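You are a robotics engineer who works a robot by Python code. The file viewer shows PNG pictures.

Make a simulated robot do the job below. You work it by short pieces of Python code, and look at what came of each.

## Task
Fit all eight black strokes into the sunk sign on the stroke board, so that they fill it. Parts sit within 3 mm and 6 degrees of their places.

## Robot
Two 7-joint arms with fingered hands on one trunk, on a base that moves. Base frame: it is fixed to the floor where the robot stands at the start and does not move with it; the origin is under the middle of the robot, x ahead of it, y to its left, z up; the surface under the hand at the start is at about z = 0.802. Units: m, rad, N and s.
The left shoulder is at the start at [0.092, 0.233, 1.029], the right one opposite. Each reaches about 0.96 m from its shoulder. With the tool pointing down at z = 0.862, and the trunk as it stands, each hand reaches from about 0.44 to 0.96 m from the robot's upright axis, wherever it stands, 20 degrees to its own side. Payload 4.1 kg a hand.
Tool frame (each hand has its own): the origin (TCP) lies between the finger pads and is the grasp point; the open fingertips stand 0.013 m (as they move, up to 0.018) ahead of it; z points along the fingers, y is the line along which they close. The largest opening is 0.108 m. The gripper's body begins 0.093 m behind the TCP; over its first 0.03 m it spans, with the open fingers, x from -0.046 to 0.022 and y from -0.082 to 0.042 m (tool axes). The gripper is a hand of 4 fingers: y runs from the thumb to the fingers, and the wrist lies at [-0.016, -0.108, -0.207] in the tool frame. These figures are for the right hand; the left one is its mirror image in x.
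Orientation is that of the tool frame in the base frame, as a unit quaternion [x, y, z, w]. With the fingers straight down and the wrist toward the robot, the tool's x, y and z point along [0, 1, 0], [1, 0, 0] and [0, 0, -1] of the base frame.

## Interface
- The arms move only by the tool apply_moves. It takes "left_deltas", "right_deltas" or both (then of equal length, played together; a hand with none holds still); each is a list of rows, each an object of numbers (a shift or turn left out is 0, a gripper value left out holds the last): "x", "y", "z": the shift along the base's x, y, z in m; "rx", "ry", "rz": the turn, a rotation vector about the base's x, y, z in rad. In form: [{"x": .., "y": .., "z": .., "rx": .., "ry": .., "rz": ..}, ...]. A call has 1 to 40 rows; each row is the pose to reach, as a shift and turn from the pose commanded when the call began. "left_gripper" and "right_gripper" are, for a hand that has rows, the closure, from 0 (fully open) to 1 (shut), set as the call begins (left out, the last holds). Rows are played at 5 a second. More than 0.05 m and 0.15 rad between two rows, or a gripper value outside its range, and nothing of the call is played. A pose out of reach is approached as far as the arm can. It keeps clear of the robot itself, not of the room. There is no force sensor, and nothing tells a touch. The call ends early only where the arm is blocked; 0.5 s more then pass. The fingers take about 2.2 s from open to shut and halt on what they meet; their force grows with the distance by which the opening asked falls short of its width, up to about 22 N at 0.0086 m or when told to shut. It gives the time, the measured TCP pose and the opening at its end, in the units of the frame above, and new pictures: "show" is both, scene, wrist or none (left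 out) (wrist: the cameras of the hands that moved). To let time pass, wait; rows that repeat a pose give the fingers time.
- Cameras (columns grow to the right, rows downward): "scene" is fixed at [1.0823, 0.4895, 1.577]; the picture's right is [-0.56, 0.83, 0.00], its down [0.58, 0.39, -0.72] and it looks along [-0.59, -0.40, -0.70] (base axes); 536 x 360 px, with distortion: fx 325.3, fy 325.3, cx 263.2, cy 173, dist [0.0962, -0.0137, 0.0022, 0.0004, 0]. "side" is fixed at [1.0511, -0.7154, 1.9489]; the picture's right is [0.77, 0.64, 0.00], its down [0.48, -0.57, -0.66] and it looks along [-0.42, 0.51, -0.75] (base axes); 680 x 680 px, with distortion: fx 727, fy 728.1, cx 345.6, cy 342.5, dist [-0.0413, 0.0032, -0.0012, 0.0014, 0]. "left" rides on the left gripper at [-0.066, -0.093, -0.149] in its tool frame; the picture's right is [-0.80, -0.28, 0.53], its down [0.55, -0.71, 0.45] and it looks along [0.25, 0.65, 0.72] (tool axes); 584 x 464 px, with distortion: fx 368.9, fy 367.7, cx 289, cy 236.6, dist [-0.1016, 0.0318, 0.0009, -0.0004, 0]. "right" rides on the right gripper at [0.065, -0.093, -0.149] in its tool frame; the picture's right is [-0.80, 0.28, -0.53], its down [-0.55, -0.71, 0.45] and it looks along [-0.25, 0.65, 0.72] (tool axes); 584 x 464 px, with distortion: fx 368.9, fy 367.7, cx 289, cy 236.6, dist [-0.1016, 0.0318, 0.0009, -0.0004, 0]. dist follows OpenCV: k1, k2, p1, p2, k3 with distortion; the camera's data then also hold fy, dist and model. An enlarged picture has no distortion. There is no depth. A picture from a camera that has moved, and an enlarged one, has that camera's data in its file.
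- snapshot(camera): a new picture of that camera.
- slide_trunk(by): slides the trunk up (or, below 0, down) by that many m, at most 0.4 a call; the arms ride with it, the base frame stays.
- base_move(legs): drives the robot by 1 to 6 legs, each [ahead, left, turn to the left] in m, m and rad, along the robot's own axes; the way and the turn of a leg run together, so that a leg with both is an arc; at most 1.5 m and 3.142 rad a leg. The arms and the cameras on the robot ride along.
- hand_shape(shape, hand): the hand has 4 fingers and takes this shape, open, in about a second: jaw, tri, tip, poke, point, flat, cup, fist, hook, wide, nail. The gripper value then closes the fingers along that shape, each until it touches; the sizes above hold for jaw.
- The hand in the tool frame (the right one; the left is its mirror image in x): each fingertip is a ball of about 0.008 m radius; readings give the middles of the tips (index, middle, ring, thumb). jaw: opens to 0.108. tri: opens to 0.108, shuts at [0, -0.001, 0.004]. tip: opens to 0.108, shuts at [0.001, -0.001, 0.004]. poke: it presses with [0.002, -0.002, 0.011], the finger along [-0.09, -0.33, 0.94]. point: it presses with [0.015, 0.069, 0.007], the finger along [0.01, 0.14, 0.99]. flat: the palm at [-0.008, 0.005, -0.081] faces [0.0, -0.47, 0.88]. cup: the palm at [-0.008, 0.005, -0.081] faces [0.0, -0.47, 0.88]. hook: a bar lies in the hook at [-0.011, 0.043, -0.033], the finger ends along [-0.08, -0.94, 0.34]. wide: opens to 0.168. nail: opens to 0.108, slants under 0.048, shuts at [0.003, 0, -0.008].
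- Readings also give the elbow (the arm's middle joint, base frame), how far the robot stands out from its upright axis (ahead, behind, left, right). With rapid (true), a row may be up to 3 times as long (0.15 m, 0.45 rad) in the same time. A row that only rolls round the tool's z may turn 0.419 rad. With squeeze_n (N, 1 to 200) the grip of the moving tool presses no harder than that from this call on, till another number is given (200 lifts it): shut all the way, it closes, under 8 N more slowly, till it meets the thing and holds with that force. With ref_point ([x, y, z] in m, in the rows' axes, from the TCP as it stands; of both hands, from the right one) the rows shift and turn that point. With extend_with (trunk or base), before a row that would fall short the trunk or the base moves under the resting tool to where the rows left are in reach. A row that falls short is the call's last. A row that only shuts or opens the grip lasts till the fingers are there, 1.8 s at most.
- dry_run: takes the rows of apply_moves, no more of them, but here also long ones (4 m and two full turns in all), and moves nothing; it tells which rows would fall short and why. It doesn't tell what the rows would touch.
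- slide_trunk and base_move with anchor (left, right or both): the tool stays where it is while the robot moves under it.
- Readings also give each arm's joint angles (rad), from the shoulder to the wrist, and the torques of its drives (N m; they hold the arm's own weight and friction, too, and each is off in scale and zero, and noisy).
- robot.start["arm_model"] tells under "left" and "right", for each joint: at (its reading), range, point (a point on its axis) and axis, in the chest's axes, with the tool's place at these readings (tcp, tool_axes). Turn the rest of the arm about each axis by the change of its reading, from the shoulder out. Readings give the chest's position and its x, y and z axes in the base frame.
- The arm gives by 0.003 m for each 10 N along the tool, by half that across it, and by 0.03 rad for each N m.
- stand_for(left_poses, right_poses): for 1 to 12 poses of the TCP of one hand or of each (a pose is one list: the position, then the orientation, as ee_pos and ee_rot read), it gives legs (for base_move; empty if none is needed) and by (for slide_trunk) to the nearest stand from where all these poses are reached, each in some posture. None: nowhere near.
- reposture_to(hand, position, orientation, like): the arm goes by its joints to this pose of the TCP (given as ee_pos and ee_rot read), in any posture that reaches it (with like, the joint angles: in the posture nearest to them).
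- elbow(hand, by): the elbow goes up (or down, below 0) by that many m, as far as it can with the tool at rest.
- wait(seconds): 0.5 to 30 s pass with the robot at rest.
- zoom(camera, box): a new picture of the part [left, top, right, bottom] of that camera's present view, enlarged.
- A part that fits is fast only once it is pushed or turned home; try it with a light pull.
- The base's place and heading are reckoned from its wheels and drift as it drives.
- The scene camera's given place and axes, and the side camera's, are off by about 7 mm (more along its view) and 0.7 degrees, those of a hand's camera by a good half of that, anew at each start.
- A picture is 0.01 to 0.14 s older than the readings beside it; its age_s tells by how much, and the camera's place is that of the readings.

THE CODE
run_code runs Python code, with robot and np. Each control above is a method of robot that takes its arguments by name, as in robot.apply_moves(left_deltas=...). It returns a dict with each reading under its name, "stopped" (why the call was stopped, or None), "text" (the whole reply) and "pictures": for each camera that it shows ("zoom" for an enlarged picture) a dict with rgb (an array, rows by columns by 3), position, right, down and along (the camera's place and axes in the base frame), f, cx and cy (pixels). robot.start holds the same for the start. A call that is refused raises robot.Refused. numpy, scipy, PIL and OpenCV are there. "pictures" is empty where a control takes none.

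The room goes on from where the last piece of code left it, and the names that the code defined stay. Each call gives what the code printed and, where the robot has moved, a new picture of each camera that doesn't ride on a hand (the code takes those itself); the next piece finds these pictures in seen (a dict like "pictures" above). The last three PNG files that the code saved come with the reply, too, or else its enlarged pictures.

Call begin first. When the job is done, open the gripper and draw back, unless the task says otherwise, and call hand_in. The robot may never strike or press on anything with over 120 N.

Request:
begin()

```text
The code runs in /workdir/runs/start0.
time_s: 0.0
left_ee_pos: [0.5602, 0.1546, 1.0868]
left_ee_rot: [0.707, 0.707, -0.001, 0.0]
left_gripper_width: 0.1077
left_shape: jaw
left_fingertips: [[-0.0094, 0.0615, 0.0042], [0.0101, 0.0623, 0.0044], [0.0285, 0.0621, -0.0001], [0.0073, -0.0607, 0.0019]]
left_joint angles: [1.578, 1.061, -0.731, 2.18, 1.445, -1.878, 1.382]
left_joint torques: [19.18, 6.73, 9.15, -4.43, -1.55, 0.35, -0.41]
left_elbow: [0.3852, 0.4636, 1.1297]
right_ee_pos: [0.5564, -0.2533, 1.0394]
right_ee_rot: [0.708, 0.707, -0.001, -0.001]
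right_gripper_width: 0.1076
right_shape: jaw
right_fingertips: [[0.0089, 0.0615, 0.0046], [-0.0093, 0.0628, 0.0046], [-0.0284, 0.0632, 0.0002], [-0.0065, -0.0609, 0.0021]]
right_joint angles: [1.332, 1.258, -0.536, 1.887, -1.773, 1.766, -2.306]
right_joint torques: [17.71, 7.65, 7.8, -2.28, -0.01, -0.49, 0.0]
right_elbow: [0.3254, -0.5289, 1.0873]
trunk travel left (down, up): [-0.515, 0.425]
robot x, y, heading: [0.0015, 0.0009, -0.001]
stands out: [0.643, 0.289, 0.541, 0.615]
chest position: [0.0047, -0.0015, 1.0072]
chest axes: [[1.0, 0.0, -0.004], [0.0, 1.0, 0.0005], [0.004, -0.0005, 1.0]]
at 0 s; pictures: scene, side
```

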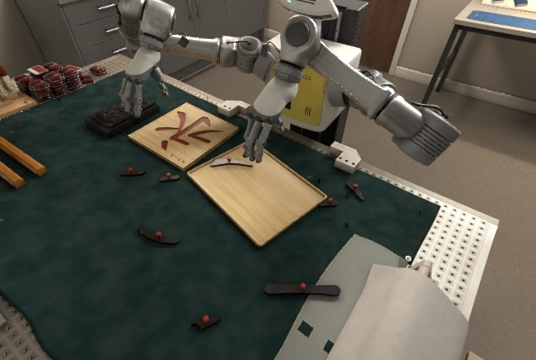

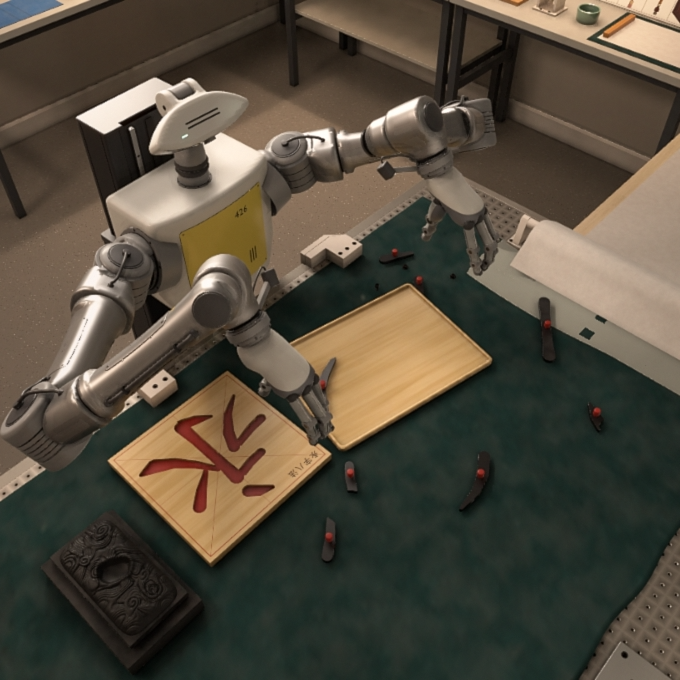

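```python
import numpy as np, cv2
from PIL import Image
print(robot.start.keys())
print({k:(v if k not in('pictures','text','arm_model') else None) for k,v in robot.start.items()})
for k,v in robot.start['pictures'].items(): print(k,{a:(b if a!='rgb' else b.shape) for a,b in v.items()})
r=robot.zoom(camera='side',box=[90,350,350,590]); 
print(r['text']); 
p=r['pictures']['zoom']; print({a:(b if a!='rgb' else b.shape) for a,b in p.items()})
Image.fromarray(p['rgb']).save('z1.png')
r=robot.zoom(camera='side',box=[280,220,630,570]); Image.fromarray(r['pictures']['zoom']['rgb']).save('z2.png')
r=robot.zoom(camera='scene',box=[100,90,400,350]); Image.fromarray(r['pictures']['zoom']['rgb']).save('z3.png')
```

```text
dict_keys(['stopped', 'text', 'time_s', 'left_ee_pos', 'left_ee_rot', 'left_gripper_width', 'left_shape', 'left_fingertips', 'left_joint angles', 'left_joint torques', 'left_elbow', 'right_ee_pos', 'right_ee_rot', 'right_gripper_width', 'right_shape', 'right_fingertips', 'right_joint angles', 'right_joint torques', 'right_elbow', 'trunk travel left (down, up)', 'robot x, y, heading', 'stands out', 'chest position', 'chest axes', 'pictures', 'arm_model'])
{'stopped': None, 'text': None, 'time_s': 0.0, 'left_ee_pos': [0.5602, 0.1546, 1.0868], 'left_ee_rot': [0.707, 0.707, -0.001, 0.0], 'left_gripper_width': 0.1077, 'left_shape': 'jaw', 'left_fingertips': [[-0.0094, 0.0615, 0.0042], [0.0101, 0.0623, 0.0044], [0.0285, 0.0621, -0.0001], [0.0073, -0.0607, 0.0019]], 'left_joint angles': [1.578, 1.061, -0.731, 2.18, 1.445, -1.878, 1.382], 'left_joint torques': [19.18, 6.73, 9.15, -4.43, -1.55, 0.35, -0.41], 'left_elbow': [0.3852, 0.4636, 1.1297], 'right_ee_pos': [0.5564, -0.2533, 1.0394], 'right_ee_rot': [0.708, 0.707, -0.001, -0.001], 'right_gripper_width': 0.1076, 'right_shape':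 'jaw', 'right_fingertips': [[0.0089, 0.0615, 0.0046], [-0.0093, 0.0628, 0.0046], [-0.0284, 0.0632, 0.0002], [-0.0065, -0.0609, 0.0021]], 'right_joint angles': [1.332, 1.258, -0.536, 1.887, -1.773, 1.766, -2.306], 'right_joint torques': [17.71, 7.65, 7.8, -2.28, -0.01, -0.49, 0.0], 'right_elbow': [0.3254, -0.5289, 1.0873], 'trunk travel left (down, up)': [-0.515, 0.425], 'robot x, y, heading': [0.0015, 0.0009, -0.001], 'stands out': [0.643, 0.289, 0.541, 0.615], 'chest position': [0.0047, -0.0015, 1.0072], 'chest axes': [[1.0, 0.0, -0.004], [0.0, 1.0, 0.0005], [0.004, -0.0005, 1.0]], 'pictures': None, 'arm_model': None}
scene {'position': array([1.0823, 0.4895, 1.577 ]), 'right': array([-0.5611,  0.8277,  0.    ]), 'down': array([ 0.5785,  0.3922, -0.7152]), 'along': array([-0.592 , -0.4013, -0.699 ]), 'f': 325.3, 'cx': 263.2, 'cy': 173.0, 'fy': 325.3, 'dist': array([ 0.0962, -0.0137,  0.0022,  0.0004,  0.    ]), 'model': 'radial', 'age_s': 0.11, 'rgb': (360, 536, 3)}
right {'position': array([ 0.4616, -0.1866,  1.1892]), 'right': array([ 0.2849, -0.7983,  0.5307]), 'down': array([-0.7052, -0.5495, -0.448 ]), 'along': array([ 0.6493, -0.2466, -0.7195]), 'f': 368.9, 'cx': 289.0, 'cy': 236.6, 'fy': 367.7, 'dist': array([-0.1016,  0.0318,  0.0009, -0.0004,  0.    ]), 'model': 'radial', 'age_s': 0.084, 'rgb': (464, 584, 3)}
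left {'position': array([0.4671, 0.0876, 1.2362]), 'right': array([-0.2841, -0.7972, -0.5326]), 'down': array([-0.7056,  0.55  , -0.4467]), 'along': array([ 0.649 ,  0.249 , -0.7188]), 'f': 368.9, 'cx': 289.0, 'cy': 236.6, 'fy': 367.7, 'dist': array([-0.1016,  0.0318,  0.0009, -0.0004,  0.    ]), 'model': 'radial', 'age_s': 0.105, 'rgb': (464, 584, 3)}
side {'position': array([ 1.0511, -0.7154,  1.9489]), 'right': array([0.7663, 0.6425, 0.    ]), 'down': array([ 0.4821, -0.575 , -0.6611]), 'along': array([-0.4247,  0.5066, -0.7503]), 'f': 727.0, 'cx': 345.6, 'cy': 342.5, 'fy': 728.1, 'dist': array([-0.0413,  0.0032, -0.0012,  0.0014,  0.    ]), 'model': 'radial', 'age_s': 0.098, 'rgb': (680, 680, 3)}
2.58 times; it has an f, cx and cy of its own
{'position': array([ 1.0511, -0.7154,  1.9489]), 'right': array([0.7663, 0.6425, 0.    ]), 'down': array([ 0.4821, -0.575 , -0.6611]), 'along': array([-0.4247,  0.5066, -0.7503]), 'f': 1877.3, 'cx': 668.4, 'cy': 7.0, 'age_s': 0.098, 'rgb': (680, 680, 3)}
at 0 s; pictures: z1.png, z2.png, z3.png
```

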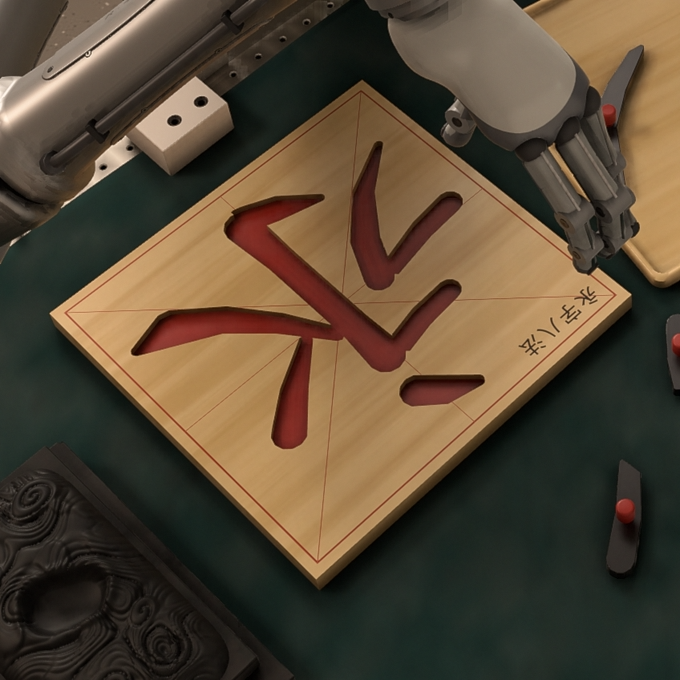

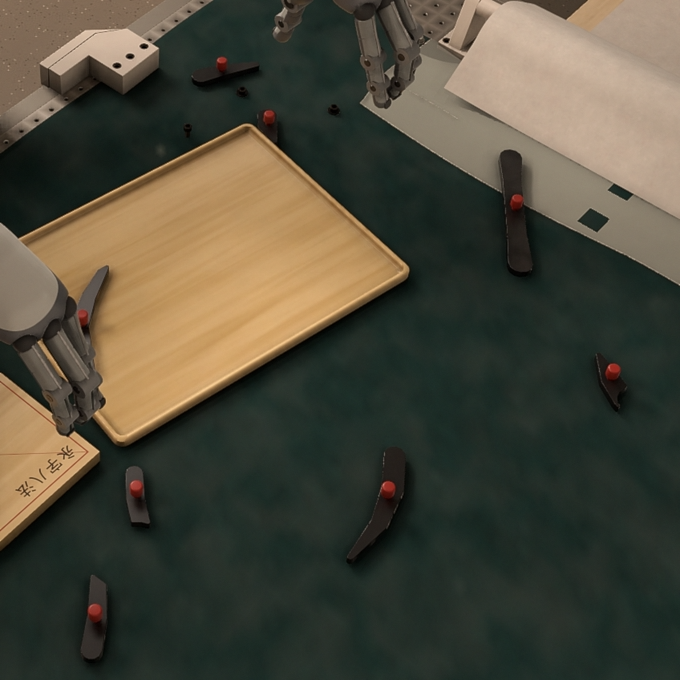

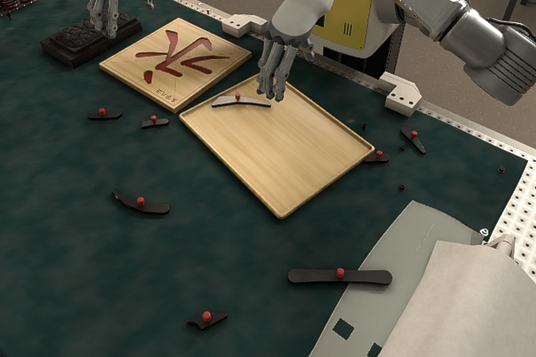

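```python
from scipy.spatial.transform import Rotation as Rot
def proj(p,P):
    P=np.asarray(P,float); d=P-p['position']
    z=d@p['along']; x=d@p['right']/z; y=d@p['down']/z
    if 'dist' in p and p['dist'] is not None:
        k1,k2,p1,p2,k3=p['dist']; r2=x*x+y*y
        rad=1+k1*r2+k2*r2*r2+k3*r2**3
        x,y=x*rad+2*p1*x*y+p2*(r2+2*x*x), y*rad+p1*(r2+2*y*y)+2*p2*x*y
    return np.stack([p['f']*x+p['cx'],p.get('fy',p['f'])*y+p['cy']],-1)
def ray(p,uv):
    uv=np.asarray(uv,float); sh=uv.shape[:-1]
    K=np.array([[p['f'],0,p['cx']],[0,p.get('fy',p['f']),p['cy']],[0,0,1]])
    d=np.array(p['dist']) if 'dist' in p else np.zeros(5)
    n=cv2.undistortPointsIter(uv.reshape(-1,1,2),K,d,None,None,(cv2.TERM_CRITERIA_COUNT,30,0)).reshape(-1,2)
    v=n[:,:1]*p['right']+n[:,1:]*p['down']+p['along']
    v/=np.linalg.norm(v,axis=1,keepdims=True)
    return v.reshape(sh+(3,))
def onz(p,uv,z):
    v=ray(p,uv); t=(z-p['position'][2])/v[...,2]
    return p['position']+v*t[...,None]
def ortho(p,x0,x1,y0,y1,z,res=0.001):
    # image: up = +x, left = +y
    xs=np.arange(x1,x0,-res); ys=np.arange(y1,y0,-res)
    X,Y=np.meshgrid(xs,ys,indexing='ij')
    P=np.stack([X,Y,np.full_like(X,z)],-1)
    uv=proj(p,P).astype(np.float32)
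    d=P-p['position']; zz=d@p['along']
    bad=(zz<0.01)|(np.hypot(d@p['right'],d@p['down'])>1.3*zz)
    uv[bad]=-10
    return cv2.remap(p['rgb'],uv[...,0],uv[...,1],cv2.INTER_CUBIC)
def grid(im,x1,y1,res,step=0.05):
    im=im.copy(); H,W=im.shape[:2]
    for x in np.arange(np.floor(x1/step)*step,x1-H*res,-step):
        r=int(round((x1-x)/res)); cv2.line(im,(0,r),(8,r),(255,255,0),1); cv2.putText(im,'%.2f'%x,(10,r+4),0,0.35,(255,255,0),1)
    for y in np.arange(np.floor(y1/step)*step,y1-W*res,-step):
        c=int(round((y1-y)/res)); cv2.line(im,(c,0),(c,8),(255,255,0),1); cv2.putText(im,'%.2f'%y,(c-14,20),0,0.35,(255,255,0),1)
    return im
def save(im,n): Image.fromarray(im).save(n)
def gam(im,g=0.6): return (255*(im/255.)**g).astype(np.uint8)
S=robot.start['pictures']
save(grid(gam(ortho(S['side'],0.2,1.0,-0.6,0.6,0.805)),1.0,0.6,0.001),'o1.png')
save(grid(gam(ortho(S['scene'],0.2,1.0,-0.6,0.6,0.805)),1.0,0.6,0.001),'o2.png')
save(np.hstack([S['left']['rgb'],S['right']['rgb']]),'h.png')
print(robot.start['arm_model'])
```

```text
{'left': {'at': [1.5769, 1.06168, -0.73182, 2.18027, 1.44426, -1.87745, 1.38195], 'range': [[-1.15192, 2.96706], [-0.40143, 2.56563], [-2.56563, 2.56563], [0.03491, 2.51327], [-2.86234, 2.86234], [-2.00713, 2.00713], [-3.00197, 3.00197]], 'point': [[0.066, 0.1661, 0.0005], [0.0877, 0.2333, 0.0214], [0.1707, 0.3089, 0.0457], [0.3787, 0.4637, 0.1202], [0.4013, 0.3695, 0.1728], [0.4429, 0.1716, 0.29], [0.4763, 0.1716, 0.2464]], 'axis': [[0.0012, -0.9555, -0.2951], [-0.0099, -0.2951, 0.9554], [-0.7228, -0.6581, -0.2108], [0.5207, -0.3181, -0.7923], [0.0412, 0.9363, -0.3489], [-0.7803, -0.188, -0.5965], [-0.6074, 0.0003, 0.7944]], 'slides': [False, False, False, False, False, False, False], 'tcp': [0.5526, 0.1553, 0.0839], 'tool_axes': [[0.0, 1.0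, -0.0003], [1.0, 0.0, 0.007], [0.007, -0.0004, -1.0]]}, 'right': {'at': [1.33186, 1.25821, -0.53634, 1.886, -1.7736, 1.76592, -2.30488], 'range': [[-1.15192, 2.96706], [-0.40143, 2.56563], [-2.56563, 2.56563], [0.03491, 2.51327], [-2.86234, 2.86234], [-2.00713, 2.00713], [-3.00197, 3.00197]], 'point': [[0.066, -0.1652, 0.0006], [0.0871, -0.2339, 0.0166], [0.1512, -0.3283, 0.0297], [0.3199, -0.5328, 0.0799], [0.3853, -0.4756, 0.1478], [0.4376, -0.2684, 0.2425], [0.471, -0.2684, 0.1988]], 'axis': [[-0.0012, -0.9552, 0.296], [-0.2331, -0.2875, -0.929], [0.5582, -0.8218, 0.1144], [-0.5655, -0.2759, 0.7772], [0.4042, 0.7287, 0.5528], [-0.5903, 0.6695, -0.4509], [0.6071, 0.0001, -0.7946]], 'slides': [False, False, False, False, False, False, False], 'tcp': [0.5472, -0.2522, 0.0362], 'tool_axes': [[-0.0005, 1.0, -0.0003], [1.0, 0.0005, 0.0066], [0.0066, -0.0003, -1.0]]}}
at 0 s; pictures: o1.png, o2.png, h.png
```

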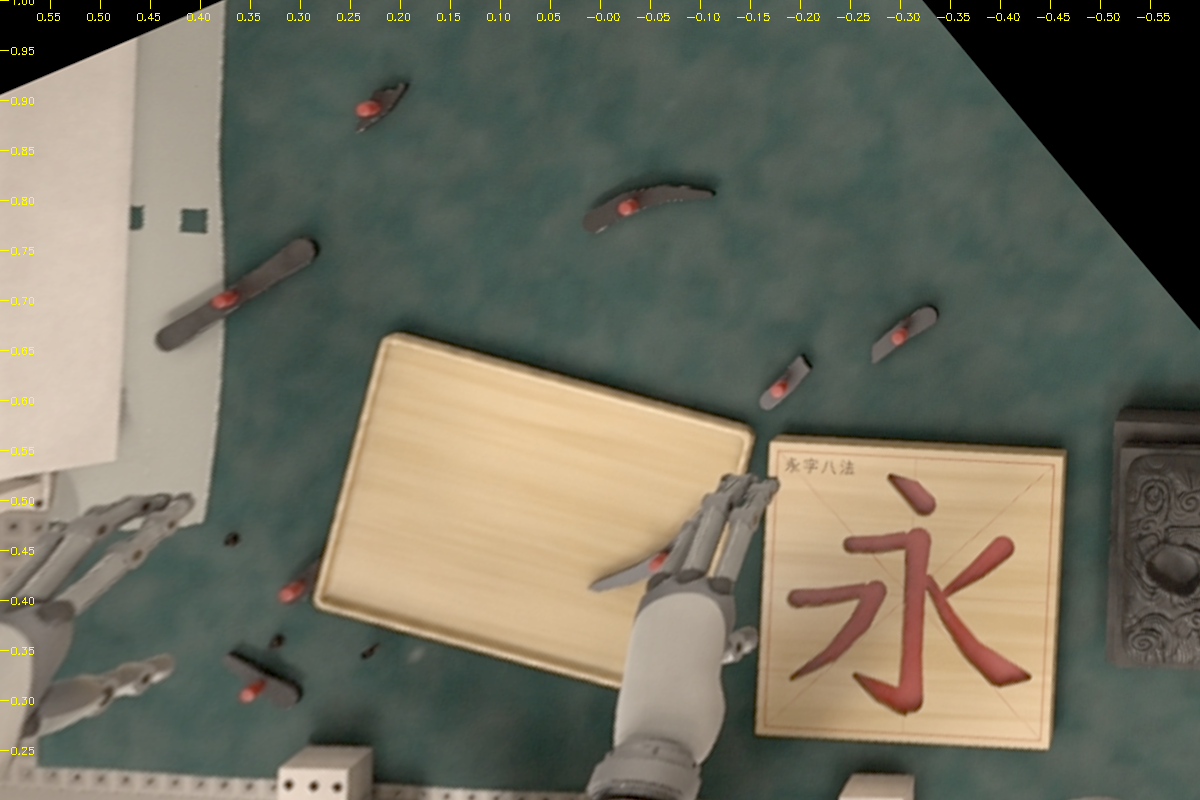

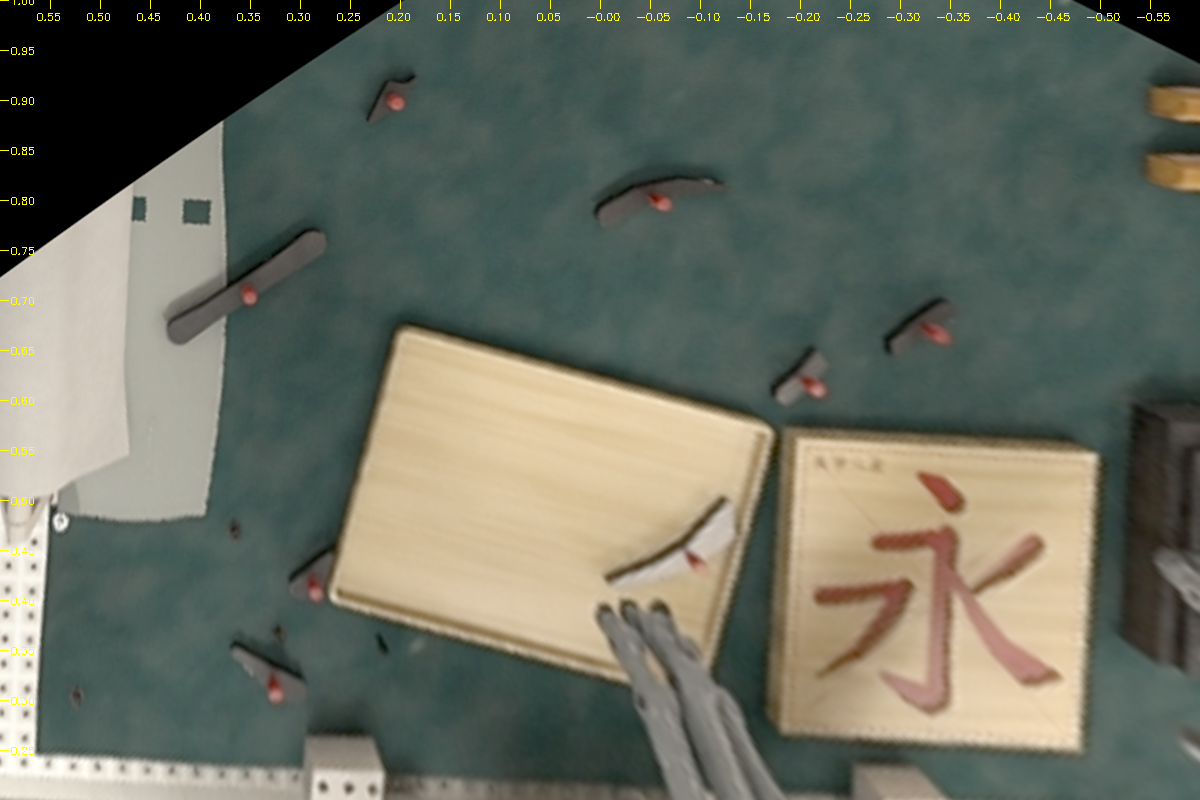

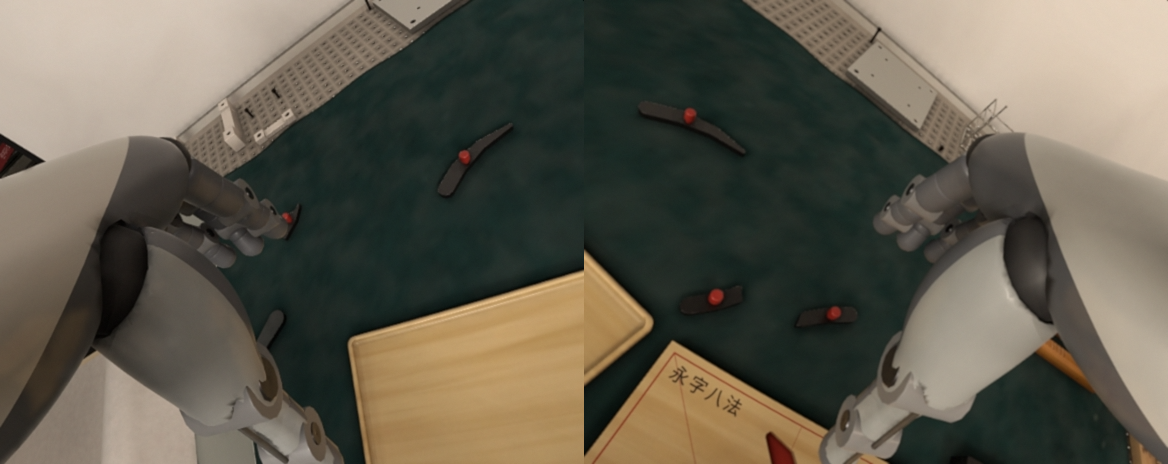

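```python
import time
def zoomat(cam,P,half,base=None):
    p=base if base is not None else S[cam]
    u,v=proj(p,np.array(P)); H,W=p['rgb'].shape[:2]
    hw=half; hh=half*H/W
    u=np.clip(u,hw,W-hw); v=np.clip(v,hh,H-hh)
    r=robot.zoom(camera=cam,box=[float(u-hw),float(v-hh),float(u+hw),float(v+hh)])
    return r['pictures']['zoom']
pcs={'A':(0.71,0.36),'B':(0.895,0.215),'C':(0.80,-0.05),'D':(0.62,-0.19),'E':(0.67,-0.305),'F':(0.45,-0.07),'G':(0.425,0.29),'H':(0.32,0.335)}
t=time.time()
Z={k:zoomat('side',(x,y,0.81),57) for k,(x,y) in pcs.items()}
print(time.time()-t)
ims=[cv2.resize(gam(Z[k]['rgb']),(450,450),interpolation=cv2.INTER_AREA) for k in pcs]
save(np.vstack([np.hstack(ims[:4]),np.hstack(ims[4:])]),'a.png')
Z2={k:zoomat('scene',(x,y,0.81),45) for k,(x,y) in pcs.items()}
ims=[gam(Z2[k]['rgb']) for k in pcs]
save(np.vstack([np.hstack(ims[:3]),np.hstack(ims[3:6]),np.hstack(ims[6:]+[ims[0]*0])]),'b.png')
```

```text
8.18204402923584
at 0 s; pictures: a.png, b.png
```

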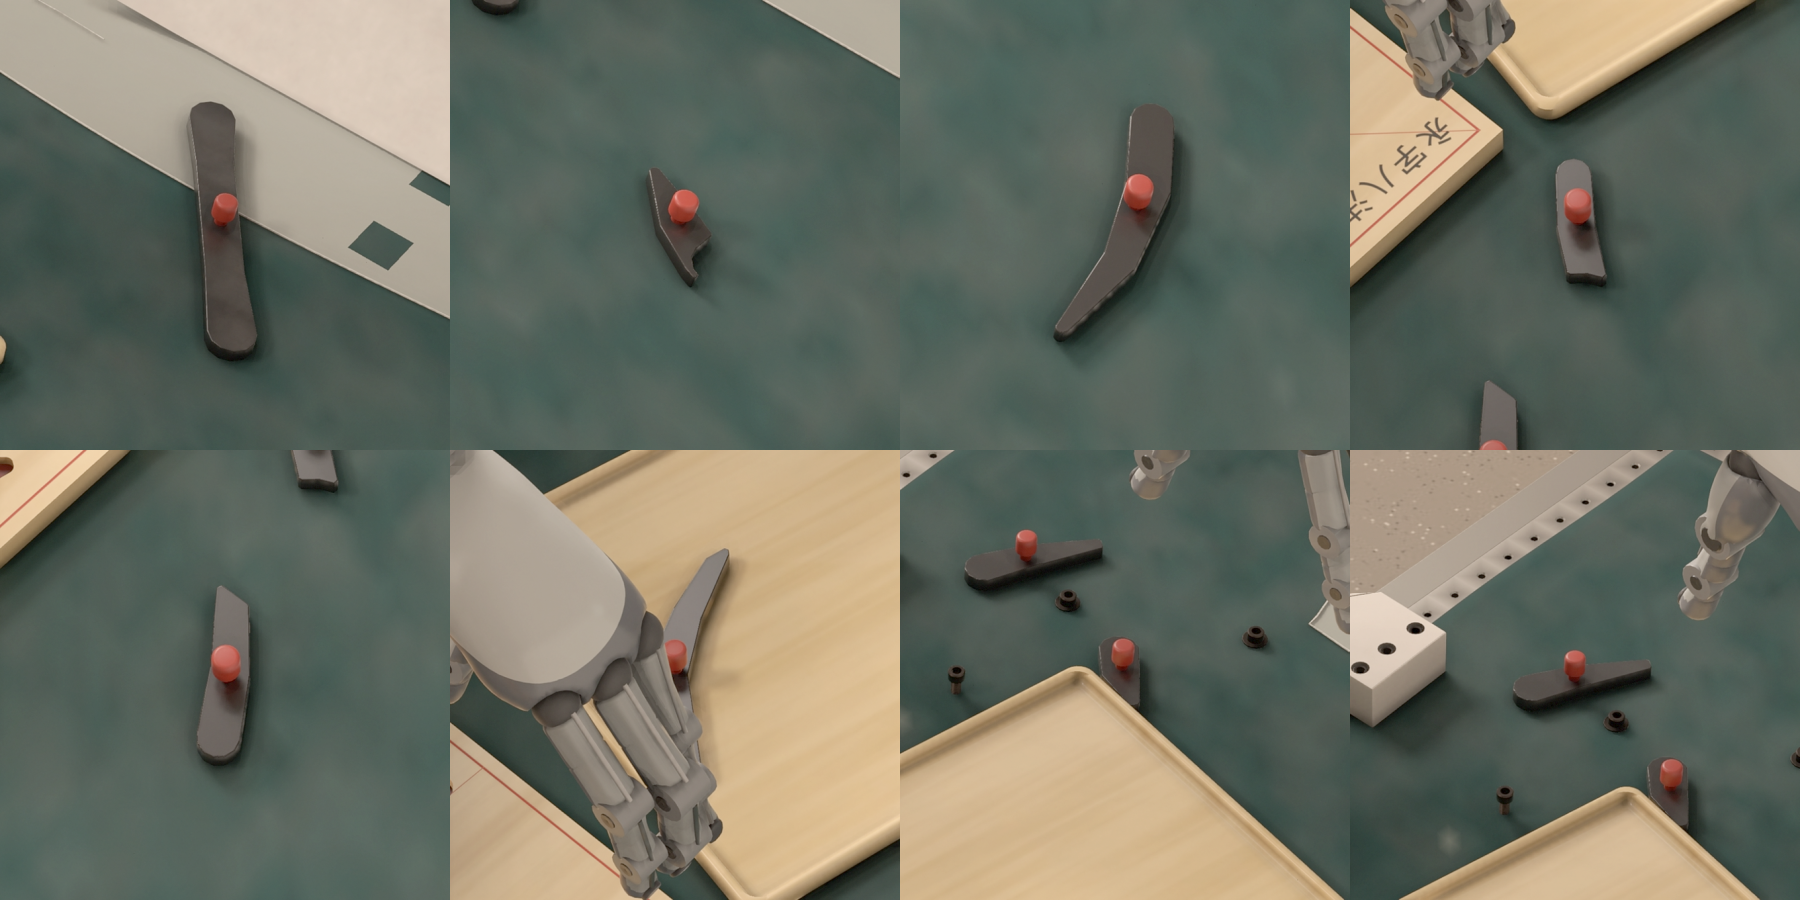

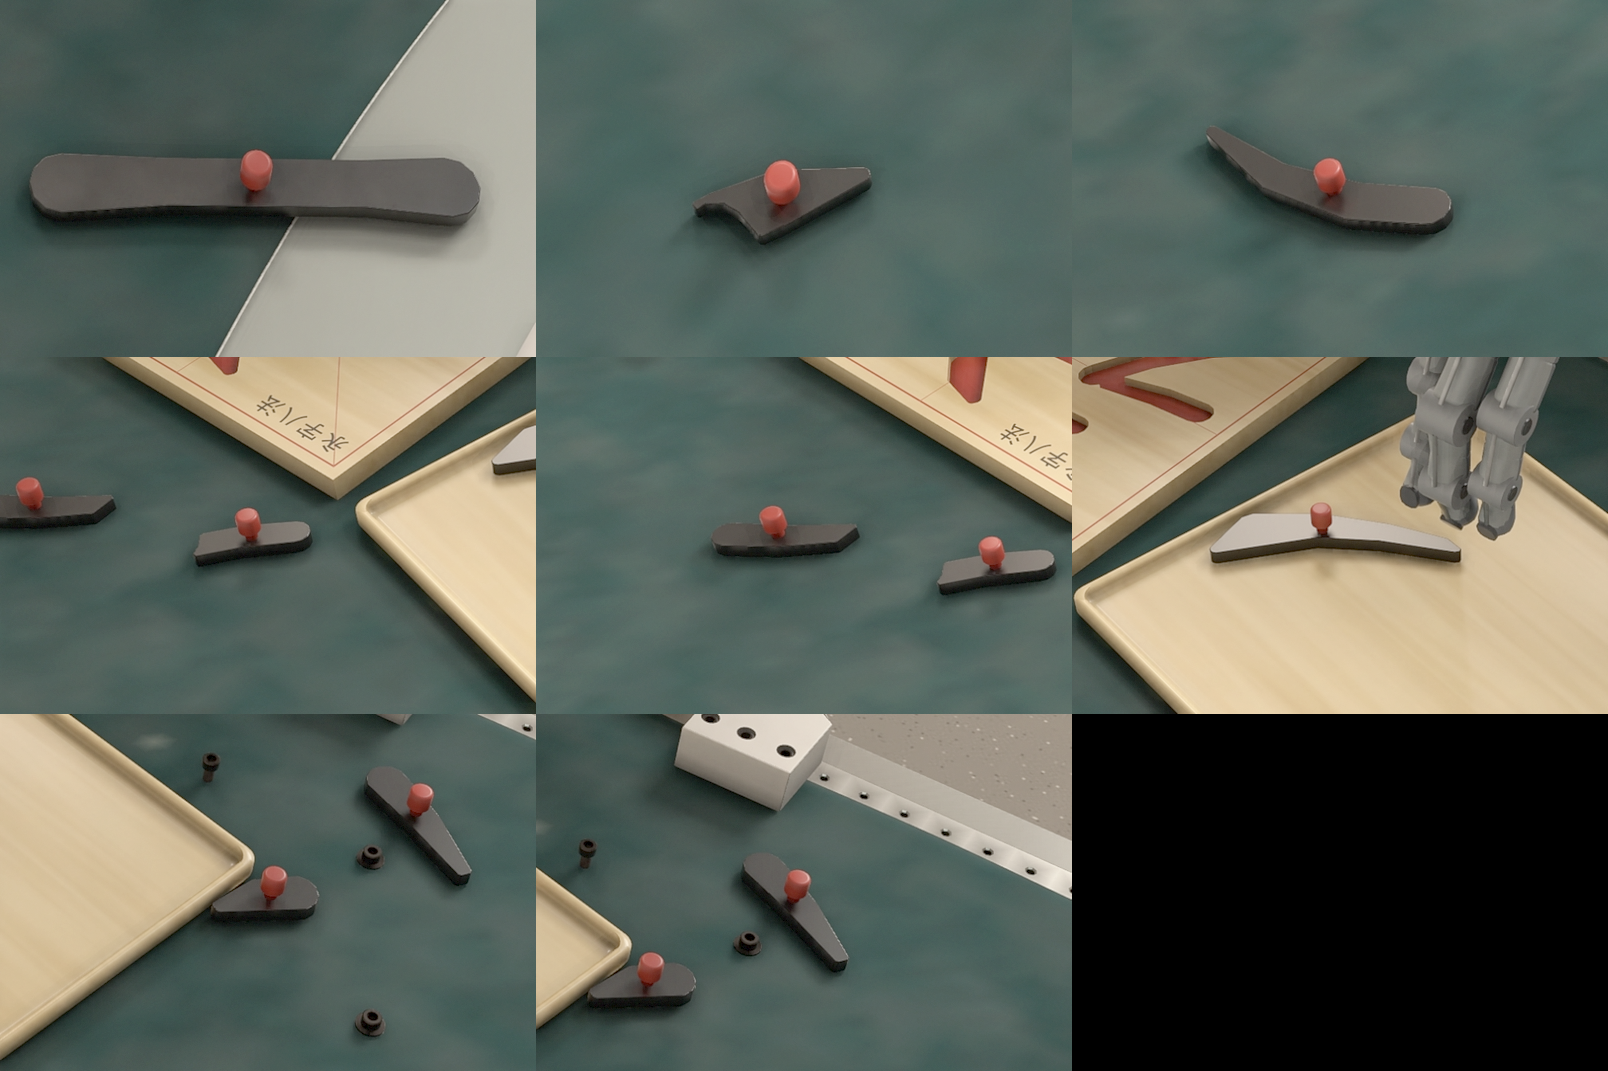

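```python
R0=Rot.from_matrix(np.array([[0,1,0],[1,0,0],[0,0,-1]]).T)
def RY(deg): return Rot.from_euler('z',deg,degrees=True)*R0
last=dict(robot.start)
def upd(r):
    global last
    if 'right_ee_pos' in r: last=r
    if r.get('stopped'): print('STOPPED:',r['stopped'])
    return r
def pose(h,r=None):
    r=r or last
    return np.array(r[h+'_ee_pos']),Rot.from_quat(r[h+'_ee_rot'])
def yaw_of(R):
    m=(R*R0.inv()).as_matrix(); return np.degrees(np.arctan2(m[1,0]-m[0,1],m[0,0]+m[1,1]))
def row(dp,dr): return dict(x=float(dp[0]),y=float(dp[1]),z=float(dp[2]),rx=float(dr[0]),ry=float(dr[1]),rz=float(dr[2]))
def mkrows(h,P,R,step=0.03,astep=0.12):
    p,q=pose(h); dp=np.array(P)-p; dr=(R*q.inv()).as_rotvec() if R is not None else np.zeros(3)
    n=int(max(1,np.ceil(np.linalg.norm(dp)/step),np.ceil(np.linalg.norm(dr)/astep)))
    return [row(dp*i/n,dr*i/n) for i in range(1,n+1)]
def dry(h,P,R):
    rows=mkrows(h,P,R,0.049,0.149)
    return robot.dry_run(**{h+'_deltas':rows})
r=dry('right',[0.30,-0.31,0.85],RY(0)); print(r.keys()); print(r['text'])
r=dry('right',[0.45,-0.31,0.85],RY(0)); print(r['text'])
r=dry('right',[0.45,-0.31,0.85],RY(60)); print(r['text'])
r=dry('right',[0.45,-0.31,0.85],RY(-60)); print(r['text'])
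q=lambda P,y:[*P,*RY(y).as_quat().tolist()]
r=robot.stand_for(right_poses=[q([0.30,-0.29,0.84],0),q([0.51,-0.31,0.84],0),q([0.40,-0.22,0.84],0),q([0.35,-0.38,0.84],0)]); print(r['text'])
```

```text
dict_keys(['stopped', 'text', 'right hand would fall short', 'right fingertips at the last pose, as now bent (base frame)', 'pictures'])
right hand would fall short: row 6, 7 (row 6: joint 4 at its end (1 is at the shoulder); short by 0.031 m and 0.0 rad; the last pose is in reach with the trunk moved by -0.15 m; with extend_with the robot looks for a place from which the rows are in reach)
right fingertips at the last pose, as now bent (base frame): [[0.359, -0.3, 0.847], [0.36, -0.319, 0.847], [0.36, -0.337, 0.851], [0.237, -0.316, 0.849]]
every row is in reach
right fingertips at the last pose, as now bent (base frame): [[0.509, -0.3, 0.847], [0.51, -0.319, 0.847], [0.51, -0.337, 0.851], [0.387, -0.316, 0.849]]
right hand would fall short: row 5, 6, 7, 8 (row 5: joint 7 at its end (1 is at the shoulder); short by 0.005 m and 0.017 rad; another posture of the arm reaches the last pose; with extend_with the robot looks for a place from which the rows are in reach)
right fingertips at the last pose, as now bent (base frame): [[0.47, -0.252, 0.847], [0.487, -0.261, 0.847], [0.503, -0.27, 0.851], [0.424, -0.366, 0.849]]
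every row is in reach
right fingertips at the last pose, as now bent (base frame): [[0.486, -0.358, 0.847], [0.47, -0.368, 0.847], [0.455, -0.377, 0.851], [0.411, -0.26, 0.849]]
legs: []
by: -0.2
at 0 s; pictures: scene, side
```

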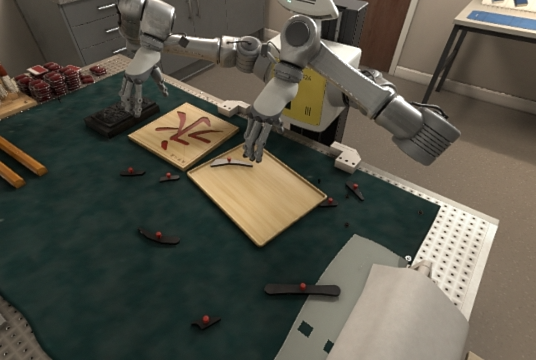

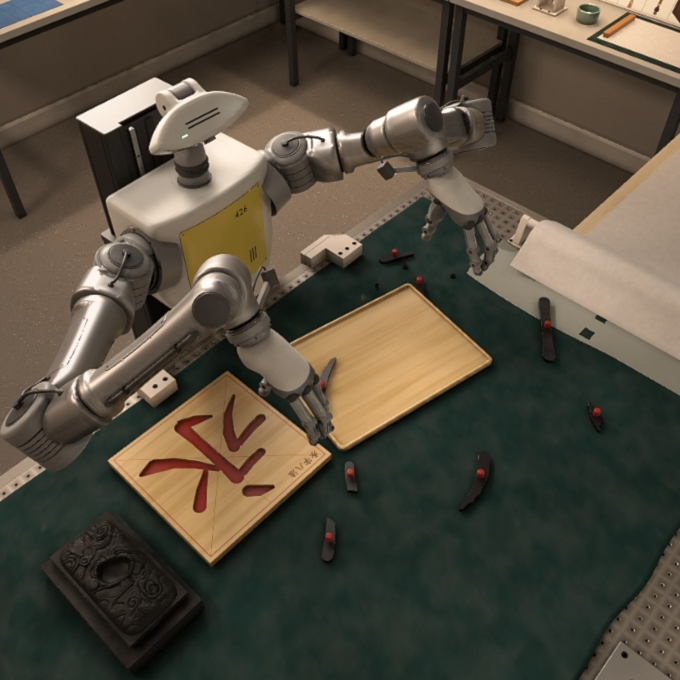

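```python
from scipy.optimize import least_squares
AM=robot.start['arm_model']
def fk(h,qj,chest=None,pts=False):
    m=AM[h]; Rm=np.eye(3); t=np.zeros(3); PP=[]
    for i in range(7):
        a=np.array(m['axis'][i]); a/=np.linalg.norm(a); p=np.array(m['point'][i])
        PP.append(Rm@p+t)
        Ri=Rot.from_rotvec(a*(qj[i]-m['at'][i])).as_matrix()
        t=Rm@(p-Ri@p)+t; Rm=Rm@Ri
    P=Rm@np.array(m['tcp'])+t; Rt=Rm@np.array(m['tool_axes']).T
    c=np.array(last['chest position']) if chest is None else np.array(chest)
    if pts: return P+c,Rt,np.array(PP)+c
    return P+c,Rt
def ik(h,P,R,q0,chest=None,margin=0.08):
    rg=np.array(AM[h]['range']); Rm=R.as_matrix(); mid=rg.mean(1); hw=(rg[:,1]-rg[:,0])/2
    def f(q):
        p,r=fk(h,q,chest)
        return np.r_[(p-P)*100,Rot.from_matrix(r@Rm.T).as_rotvec()*20,0.1*((q-mid)/hw)**3]
    s=least_squares(f,np.clip(q0,rg[:,0]+margin+1e-3,rg[:,1]-margin-1e-3),bounds=(rg[:,0]+margin,rg[:,1]-margin),max_nfev=40)
    return s.x,np.linalg.norm(s.fun[:6])
qR=np.array(last['right_joint angles']); qL=np.array(last['left_joint angles'])
qR2=qR.copy(); qR2[4]+=np.pi; qR2[5]*=-1; qR2[6]+=np.pi
print(fk('right',qR),fk('right',qR2))
for chest in ([0,0,1.007],[0,0,0.85],[-0.15,0,1.007],[-0.15,0,0.9],[-0.15,0,1.15]):
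  for P in ([0.30,-0.29,0.84],[0.51,-0.31,0.84]):
    for nm,q0 in(('a',qR),('b',qR2)):
        ok=[]
        for sgn in(1,-1):
            qq=q0
            for y in range(0,sgn*181,sgn*20):
                qq,e=ik('right',np.array(P),RY(y),qq,chest)
                if e<0.05: ok.append(y)
        print(chest,P,nm,sorted(set(ok)))
```

```text
(array([ 0.55154494, -0.25340117,  1.04343041]), array([[-0.00273794,  0.99999545,  0.00673996],
       [ 0.9999958 ,  0.00274346, -0.0010972 ],
       [-0.00111235,  0.00673707, -0.99999851]])) (array([ 0.62848239, -0.34054285,  1.10221227]), array([[-0.00268299,  0.99999658,  0.00659285],
       [ 0.99999584,  0.00268898, -0.00119532],
       [-0.0012097 ,  0.00658977, -0.99999938]]))
[0, 0, 1.007] [0.3, -0.29, 0.84] a [-180, -160]
[0, 0, 1.007] [0.3, -0.29, 0.84] b [140, 160, 180]
[0, 0, 1.007] [0.51, -0.31, 0.84] a [-180, -160, -140, -120, -100, -80, -60, -40, -20, 0, 20]
[0, 0, 1.007] [0.51, -0.31, 0.84] b [-80, 40, 60, 80, 100, 120, 140, 160, 180]
[0, 0, 0.85] [0.3, -0.29, 0.84] a [-180, -160, -140, -120, -100, -80, -60, 20, 40, 160, 180]
[0, 0, 0.85] [0.3, -0.29, 0.84] b [80, 100, 120]
[0, 0, 0.85] [0.51, -0.31, 0.84] a [-180, -160, -140, -120, -100, -80, -60, -40, -20, 0, 20, 160, 180]
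[0, 0, 0.85] [0.51, -0.31, 0.84] b [-120, -100, -80, -60, -40, 0, 20, 40, 60, 80, 100, 120, 140, 160, 180]
[-0.15, 0, 1.007] [0.3, -0.29, 0.84] a [-180, -160, -140, -120, -100, -80, -60, -40, -20, 0, 20]
[-0.15, 0, 1.007] [0.3, -0.29, 0.84] b [80, 100, 120, 140, 160, 180]
[-0.15, 0, 1.007] [0.51, -0.31, 0.84] a [-180, -160, -140, -120, -100, -80, -60, -40, -20, 0, 20]
[-0.15, 0, 1.007] [0.51, -0.31, 0.84] b [-140, -120, -100, -80, -60, -40, -20, 0, 20, 40, 60, 80, 100, 120, 140, 160, 180]
[-0.15, 0, 0.9] [0.3, -0.29, 0.84] a [-180, -160, -140, -120, -100, -80, -60, -40, -20, 0, 20, 160, 180]
[-0.15, 0, 0.9] [0.3, -0.29, 0.84] b [-100, 60, 80, 100, 120, 140, 160, 180]
[-0.15, 0, 0.9] [0.51, -0.31, 0.84] a [-140, -120, -100, -80, -60, -40, -20, 0]
[-0.15, 0, 0.9] [0.51, -0.31, 0.84] b [-140, -120, -100, -80, -60, -40, -20, 0, 20, 40, 60, 80, 100, 120, 140]
[-0.15, 0, 1.15] [0.3, -0.29, 0.84] a [-180, -160, -140, -120, -100, -80, -60, -40, -20, 0, 20, 40]
[-0.15, 0, 1.15] [0.3, -0.29, 0.84] b [-60, -40, -20, 60, 80, 100, 120, 140, 160, 180]
[-0.15, 0, 1.15] [0.51, -0.31, 0.84] a [-180, -160, -140, -120, -100, -80, -60, -40, -20, 0, 20]
[-0.15, 0, 1.15] [0.51, -0.31, 0.84] b [-120, -100, -80, -60, -40, -20, 0, 20, 40, 60, 80, 100, 120, 140, 160, 180]
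at 0 s; pictures: none, as the robot has not moved
```

```python
def yawrange(h,P,q0,chest,y0=0,step=15,margin=0.08):
    ok=[]; 
    qs,e=ik(h,np.array(P),RY(y0),q0,chest,margin)
    for sgn in(1,-1):
        qq=qs
        for y in range(y0,y0+sgn*200,sgn*step):
            qq,e=ik(h,np.array(P),RY(y),qq,chest,margin)
            if e<0.05: ok.append(y)
    ok=sorted(set(ok)); out=[]
    for y in ok:
        if out and y-out[-1][1]==step: out[-1][1]=y
        else: out.append([y,y])
    return out
qL2=qL.copy(); qL2[4]-=np.pi; qL2[5]*=-1; qL2[6]-=np.pi
tg={'dot':(0.505,-0.31),'hook':(0.305,-0.285),'na':(0.355,-0.375),'ti':(0.405,-0.225)}
for chest in([0,0,1.007],[-0.12,0,1.007]):
    print(chest)
    for k,(x,y) in {**pcs,**tg}.items():
        print(' ',k,'L',yawrange('left',[x,y,0.83],qL,chest),'L2',yawrange('left',[x,y,0.83],qL2,chest), 'R',yawrange('right',[x,y,0.83],qR,chest,-60))
```

```text
[0, 0, 1.007]
  A L [[-120, 150]] L2 [[0, 135]] R []
  B L [[-30, 45]] L2 [[15, 30]] R []
  C L [[-75, 45]] L2 [[-15, 45]] R [[-60, 15]]
  D L [[-135, 75]] L2 [[-135, -105], [-45, 60]] R [[-255, 30]]
  E L [[-75, 0]] L2 [[-30, 0]] R [[-255, 15]]
  F L [[-195, 90]] L2 [[-180, -105], [-75, 195]] R [[-255, 60], [90, 120]]
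  G L [[-195, -75]] L2 [[-30, -15], [60, 195]] R [[-255, -180], [-60, 75], [120, 135]]
  H L [[-180, -90]] L2 [[90, 195]] R [[-255, -180], [-15, 90], [135, 135]]
  dot L [[-150, 45]] L2 [[-135, -120], [-60, 30]] R [[-255, 15]]
  hook L [[-195, 60]] L2 [[-180, -135], [-90, 60], [135, 195]] R [[-255, -120]]
  na L [[-165, 0]] L2 [[-135, -135], [-75, 0]] R [[-255, -90], [0, 15]]
  ti L [[-195, 90]] L2 [[-195, -120], [-75, 195]] R [[-255, -45], [45, 45]]
[-0.12, 0, 1.007]
  A L [[-45, 90]] L2 [[15, 75]] R []
  B L [] L2 [] R []
  C L [] L2 [] R []
  D L [[-75, 30]] L2 [[-30, 15]] R [[-255, -255], [-120, 15]]
  E L [] L2 [] R [[-105, 0]]
  F L [[-195, 105]] L2 [[-150, -105], [-60, 195]] R [[-255, 45], [90, 105]]
  G L [[-195, 90]] L2 [[-15, 195]] R [[-255, -225], [-45, 60], [120, 135]]
  H L [[-150, -45]] L2 [[-15, 195]] R [[-255, -210], [-30, 75], [135, 135]]
  dot L [[-90, 15]] L2 [[-45, 15]] R [[-255, 15]]
  hook L [[-195, 60]] L2 [[-165, -120], [-75, 60], [180, 195]] R [[-255, -45], [15, 30]]
  na L [[-135, 0]] L2 [[-60, 0]] R [[-255, 15]]
  ti L [[-180, 90]] L2 [[-165, -120], [-60, 75], [195, 195]] R [[-255, 30]]
at 0 s; pictures: none, as the robot has not moved
```

```python
def ease_rows(dp,dr,step,astep):
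    n=int(max(1,np.ceil(1.5*np.linalg.norm(dp)/step),np.ceil(1.5*np.linalg.norm(dr)/astep)))
    n=min(n,40)
    s=np.arange(1,n+1)/n; s=3*s*s-2*s**3
    return [row(dp*a,dr*a) for a in s]
def move(h,P,R=None,step=0.04,astep=0.14,check=True,grip=None,show=None,**kw):
    p,q=pose(h); dp=np.array(P,float)-p; dr=(R*q.inv()).as_rotvec() if R is not None else np.zeros(3)
    rows=ease_rows(dp,dr,step,astep)
    if check:
        d=robot.dry_run(**{h+'_deltas':rows})
        if 'every row is in reach' not in d['text']:
            raise RuntimeError(d['text'])
    a={h+'_deltas':rows}
    if grip is not None: a[h+'_gripper']=grip
    if show: a['show']=show
    return upd(robot.apply_moves(**a,**kw))
def st(h='left'):
    p,q=pose(h); z=q.as_matrix()[:,2]
    print(h,p,'yaw %.2f tilt(%.2f,%.2f)'%(yaw_of(q),np.degrees(z[0]),np.degrees(z[1])),'w',last[h+'_gripper_width'],'q',np.round(last[h+'_joint angles'],2),'elb',last[h+'_elbow'],'chest',last['chest position'],'t',last['time_s'])
r=move('right',[0.50,-0.72,1.06],RY(-10)); st('right')
r=move('left',[0.42,-0.15,1.0],RY(-80),show='wrist'); st('left')
print(r['text'])
save(r['pictures']['left']['rgb'],'a.png')
```

```text
Traceback (most recent call last):
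  File "code7", line 21, in <module>
    r=move('right',[0.50,-0.72,1.06],RY(-10)); st('right')
  File "code7", line 13, in move
    raise RuntimeError(d['text'])
RuntimeError: right hand would fall short: row 12, 13, 14, 15, 16, 17, 18 (row 12: joint 7 at its end (1 is at the shoulder); short by 0.033 m and 0.0 rad; another posture of the arm reaches the last pose; with extend_with the robot looks for a place from which the rows are in reach)
right fingertips at the last pose, as now bent (base frame): [[0.56, -0.721, 1.057], [0.557, -0.74, 1.057], [0.554, -0.758, 1.061], [0.437, -0.716, 1.059]]
at 0 s; pictures: scene, side
```

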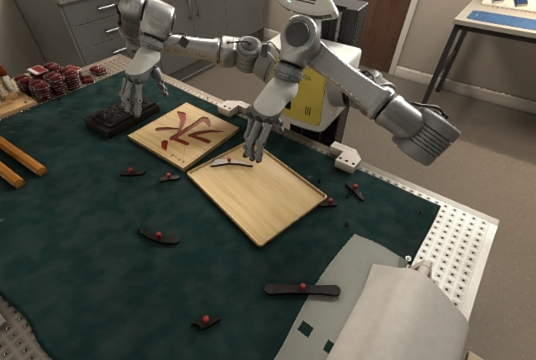

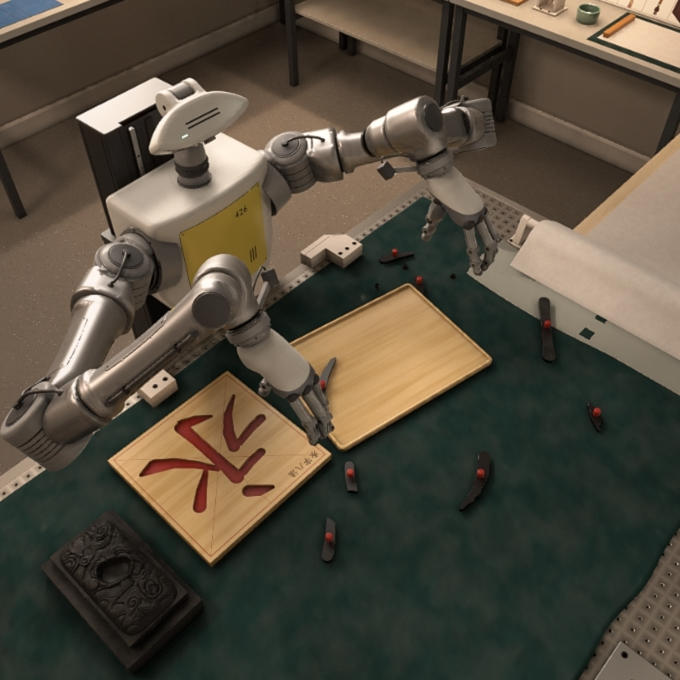

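```python
r=move('right',[0.48,-0.74,1.06],RY(-50)); st('right')
r=move('left',[0.42,-0.15,1.0],RY(-80),show='wrist'); st('left')
print(r['text'])
save(r['pictures']['left']['rgb'],'a.png')
```

```text
right [ 0.4774 -0.7388  1.0609] yaw -50.01 tilt(-0.22,-0.08) w 0.1076 q [ 0.77  1.98 -0.52  1.21 -1.61  1.38 -2.64] elb [0.0882, -0.592, 1.1621] chest [0.0013, -0.0012, 1.0079] t 5.0
left [ 0.4212 -0.1485  0.9999] yaw -79.90 tilt(-0.10,-0.12) w 0.1077 q [ 1.61  0.52 -0.86  2.16  1.52 -1.33  0.63] elb [0.4697, 0.2812, 1.0797] chest [0.0027, -0.0034, 1.0076] t 9.2
time_s: 9.2
left_ee_pos: [0.4212, -0.1485, 0.9999]
left_ee_rot: [0.996, 0.088, -0.001, 0.001]
left_gripper_width: 0.1077
left_shape: jaw
left_fingertips: [[-0.0094, 0.0615, 0.0042], [0.0101, 0.0623, 0.0044], [0.0285, 0.0621, -0.0001], [0.0073, -0.0607, 0.0019]]
left_joint angles: [1.609, 0.518, -0.857, 2.157, 1.522, -1.33, 0.628]
left_joint torques: [20.2, 7.64, 10.81, -3.47, -1.29, 0.79, -0.47]
left_elbow: [0.4697, 0.2812, 1.0797]
right_ee_pos: [0.4775, -0.7389, 1.0607]
right_ee_rot: [0.94, 0.342, -0.002, 0.0]
right_gripper_width: 0.1076
right_shape: jaw
right_fingertips: [[0.0089, 0.0615, 0.0046], [-0.0093, 0.0628, 0.0046], [-0.0284, 0.0632, 0.0002], [-0.0065, -0.0609, 0.0021]]
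right_joint angles: [0.768, 1.976, -0.515, 1.21, -1.62, 1.382, -2.635]
right_joint torques: [8.1, 17.61, 8.41, -2.12, 0.38, -0.76, -0.01]
right_elbow: [0.0885, -0.5926, 1.1616]
left joints allow a turn about the tool's z of: [3.316, -2.618]
trunk travel left (down, up): [-0.515, 0.425]
robot x, y, heading: [0.0015, 0.0009, -0.001]
stands out: [0.547, 0.289, 0.355, 0.82]
chest position: [0.0027, -0.0034, 1.0076]
chest axes: [[1.0, 0.0, -0.0032], [0.0, 1.0, 0.0025], [0.0032, -0.0025, 1.0]]
at 9 s; pictures: scene, side, a.png
```

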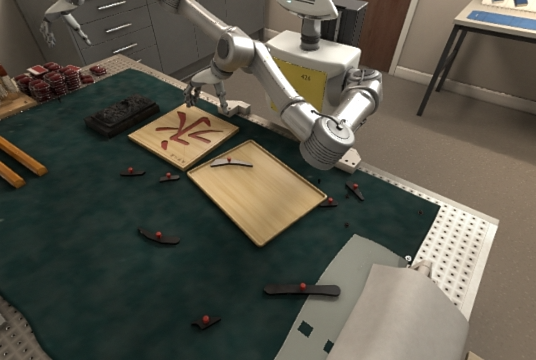

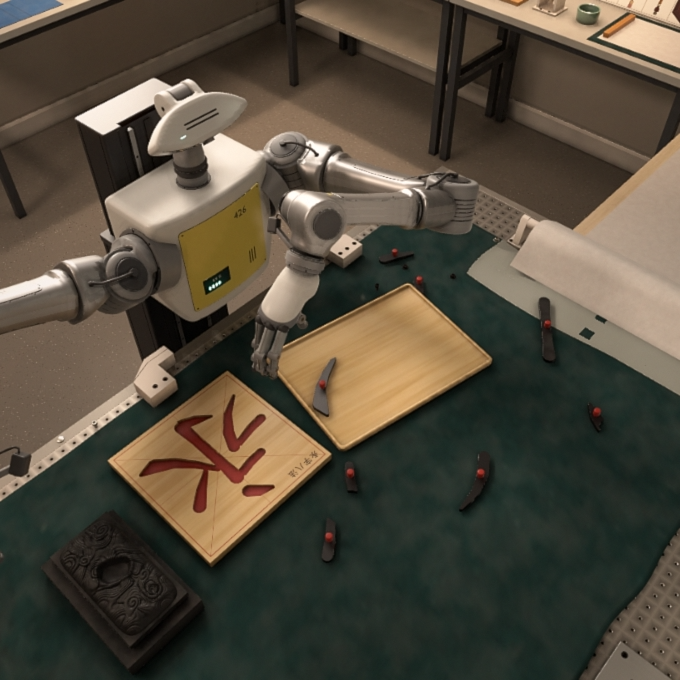

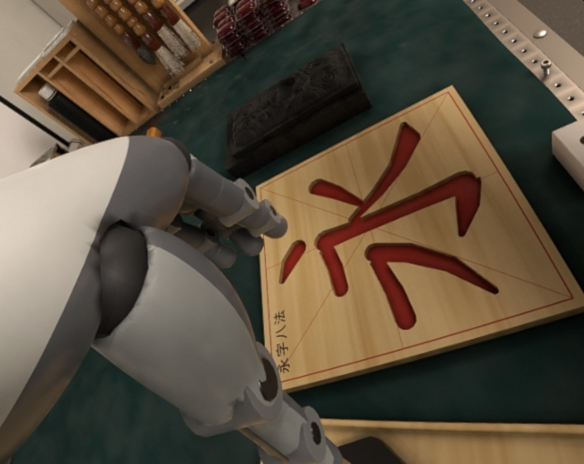

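```python
def grip(h,g,n=1,**kw):
    return upd(robot.apply_moves(**{h+'_deltas':[row(np.zeros(3),np.zeros(3))]*n,h+'_gripper':g},**kw))
ims=[]
for sh in('tri','tip'):
    r=upd(robot.hand_shape(shape=sh,hand='left')); print(sh,r['left_gripper_width'],r['left_fingertips'])
    for g in(0.7,0.88,1.0):
        r=grip('left',g,2); print(g,r['left_gripper_width'],r['left_fingertips'])
        if g==0.88:
            ims.append(robot.snapshot(camera='left')['pictures']['left']['rgb'])
            z1=zoomat('side',pose('left')[0]+[0,0,0.02],57)['rgb']; z2=zoomat('scene',pose('left')[0]+[0,0,0.02],45)['rgb']
            ims[-1]=np.hstack([ims[-1],cv2.resize(z1,(464,464)),cv2.resize(z2,(690,464))])
save(gam(np.vstack(ims),0.8),'a.png')
```

```text
tri 0.1053 [[-0.0095, 0.0607, 0.0035], [0.0101, 0.0623, 0.0044], [0.0277, -0.0084, -0.0539], [0.0073, -0.0607, 0.0019]]
0.7 0.0326 [[-0.0093, 0.0236, 0.0037], [0.0098, 0.0235, 0.0031], [0.0263, -0.0079, -0.0595], [0.0003, -0.0239, 0.0031]]
0.88 0.0136 [[-0.0092, 0.0141, 0.0047], [0.0105, 0.0131, 0.0044], [0.0263, -0.0079, -0.0595], [-0.0004, -0.0156, 0.0026]]
1.0 0.0001 [[-0.011, 0.0045, 0.0044], [0.0076, 0.0011, 0.0029], [0.0272, -0.0067, -0.063], [-0.0016, -0.0013, 0.0025]]
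tip 0.1038 [[-0.0013, 0.058, 0.0038], [0.0099, -0.0058, -0.049], [0.0273, -0.0078, -0.0598], [0.0066, -0.0528, 0.0039]]
0.7 0.0317 [[0.0003, 0.0248, 0.0041], [0.0086, -0.0043, -0.0512], [0.0271, -0.0077, -0.0591], [0.0019, -0.0235, 0.0032]]
0.88 0.0121 [[-0.0026, 0.0048, 0.003], [0.008, -0.004, -0.0549], [0.0272, -0.0087, -0.0639], [-0.0008, -0.0078, 0.0006]]
1.0 0.0001 [[-0.0018, 0.0052, 0.004], [0.0091, -0.0046, -0.0562], [0.0275, -0.0069, -0.065], [-0.0018, -0.0043, 0.0023]]
at 22 s; pictures: scene, side, a.png
```

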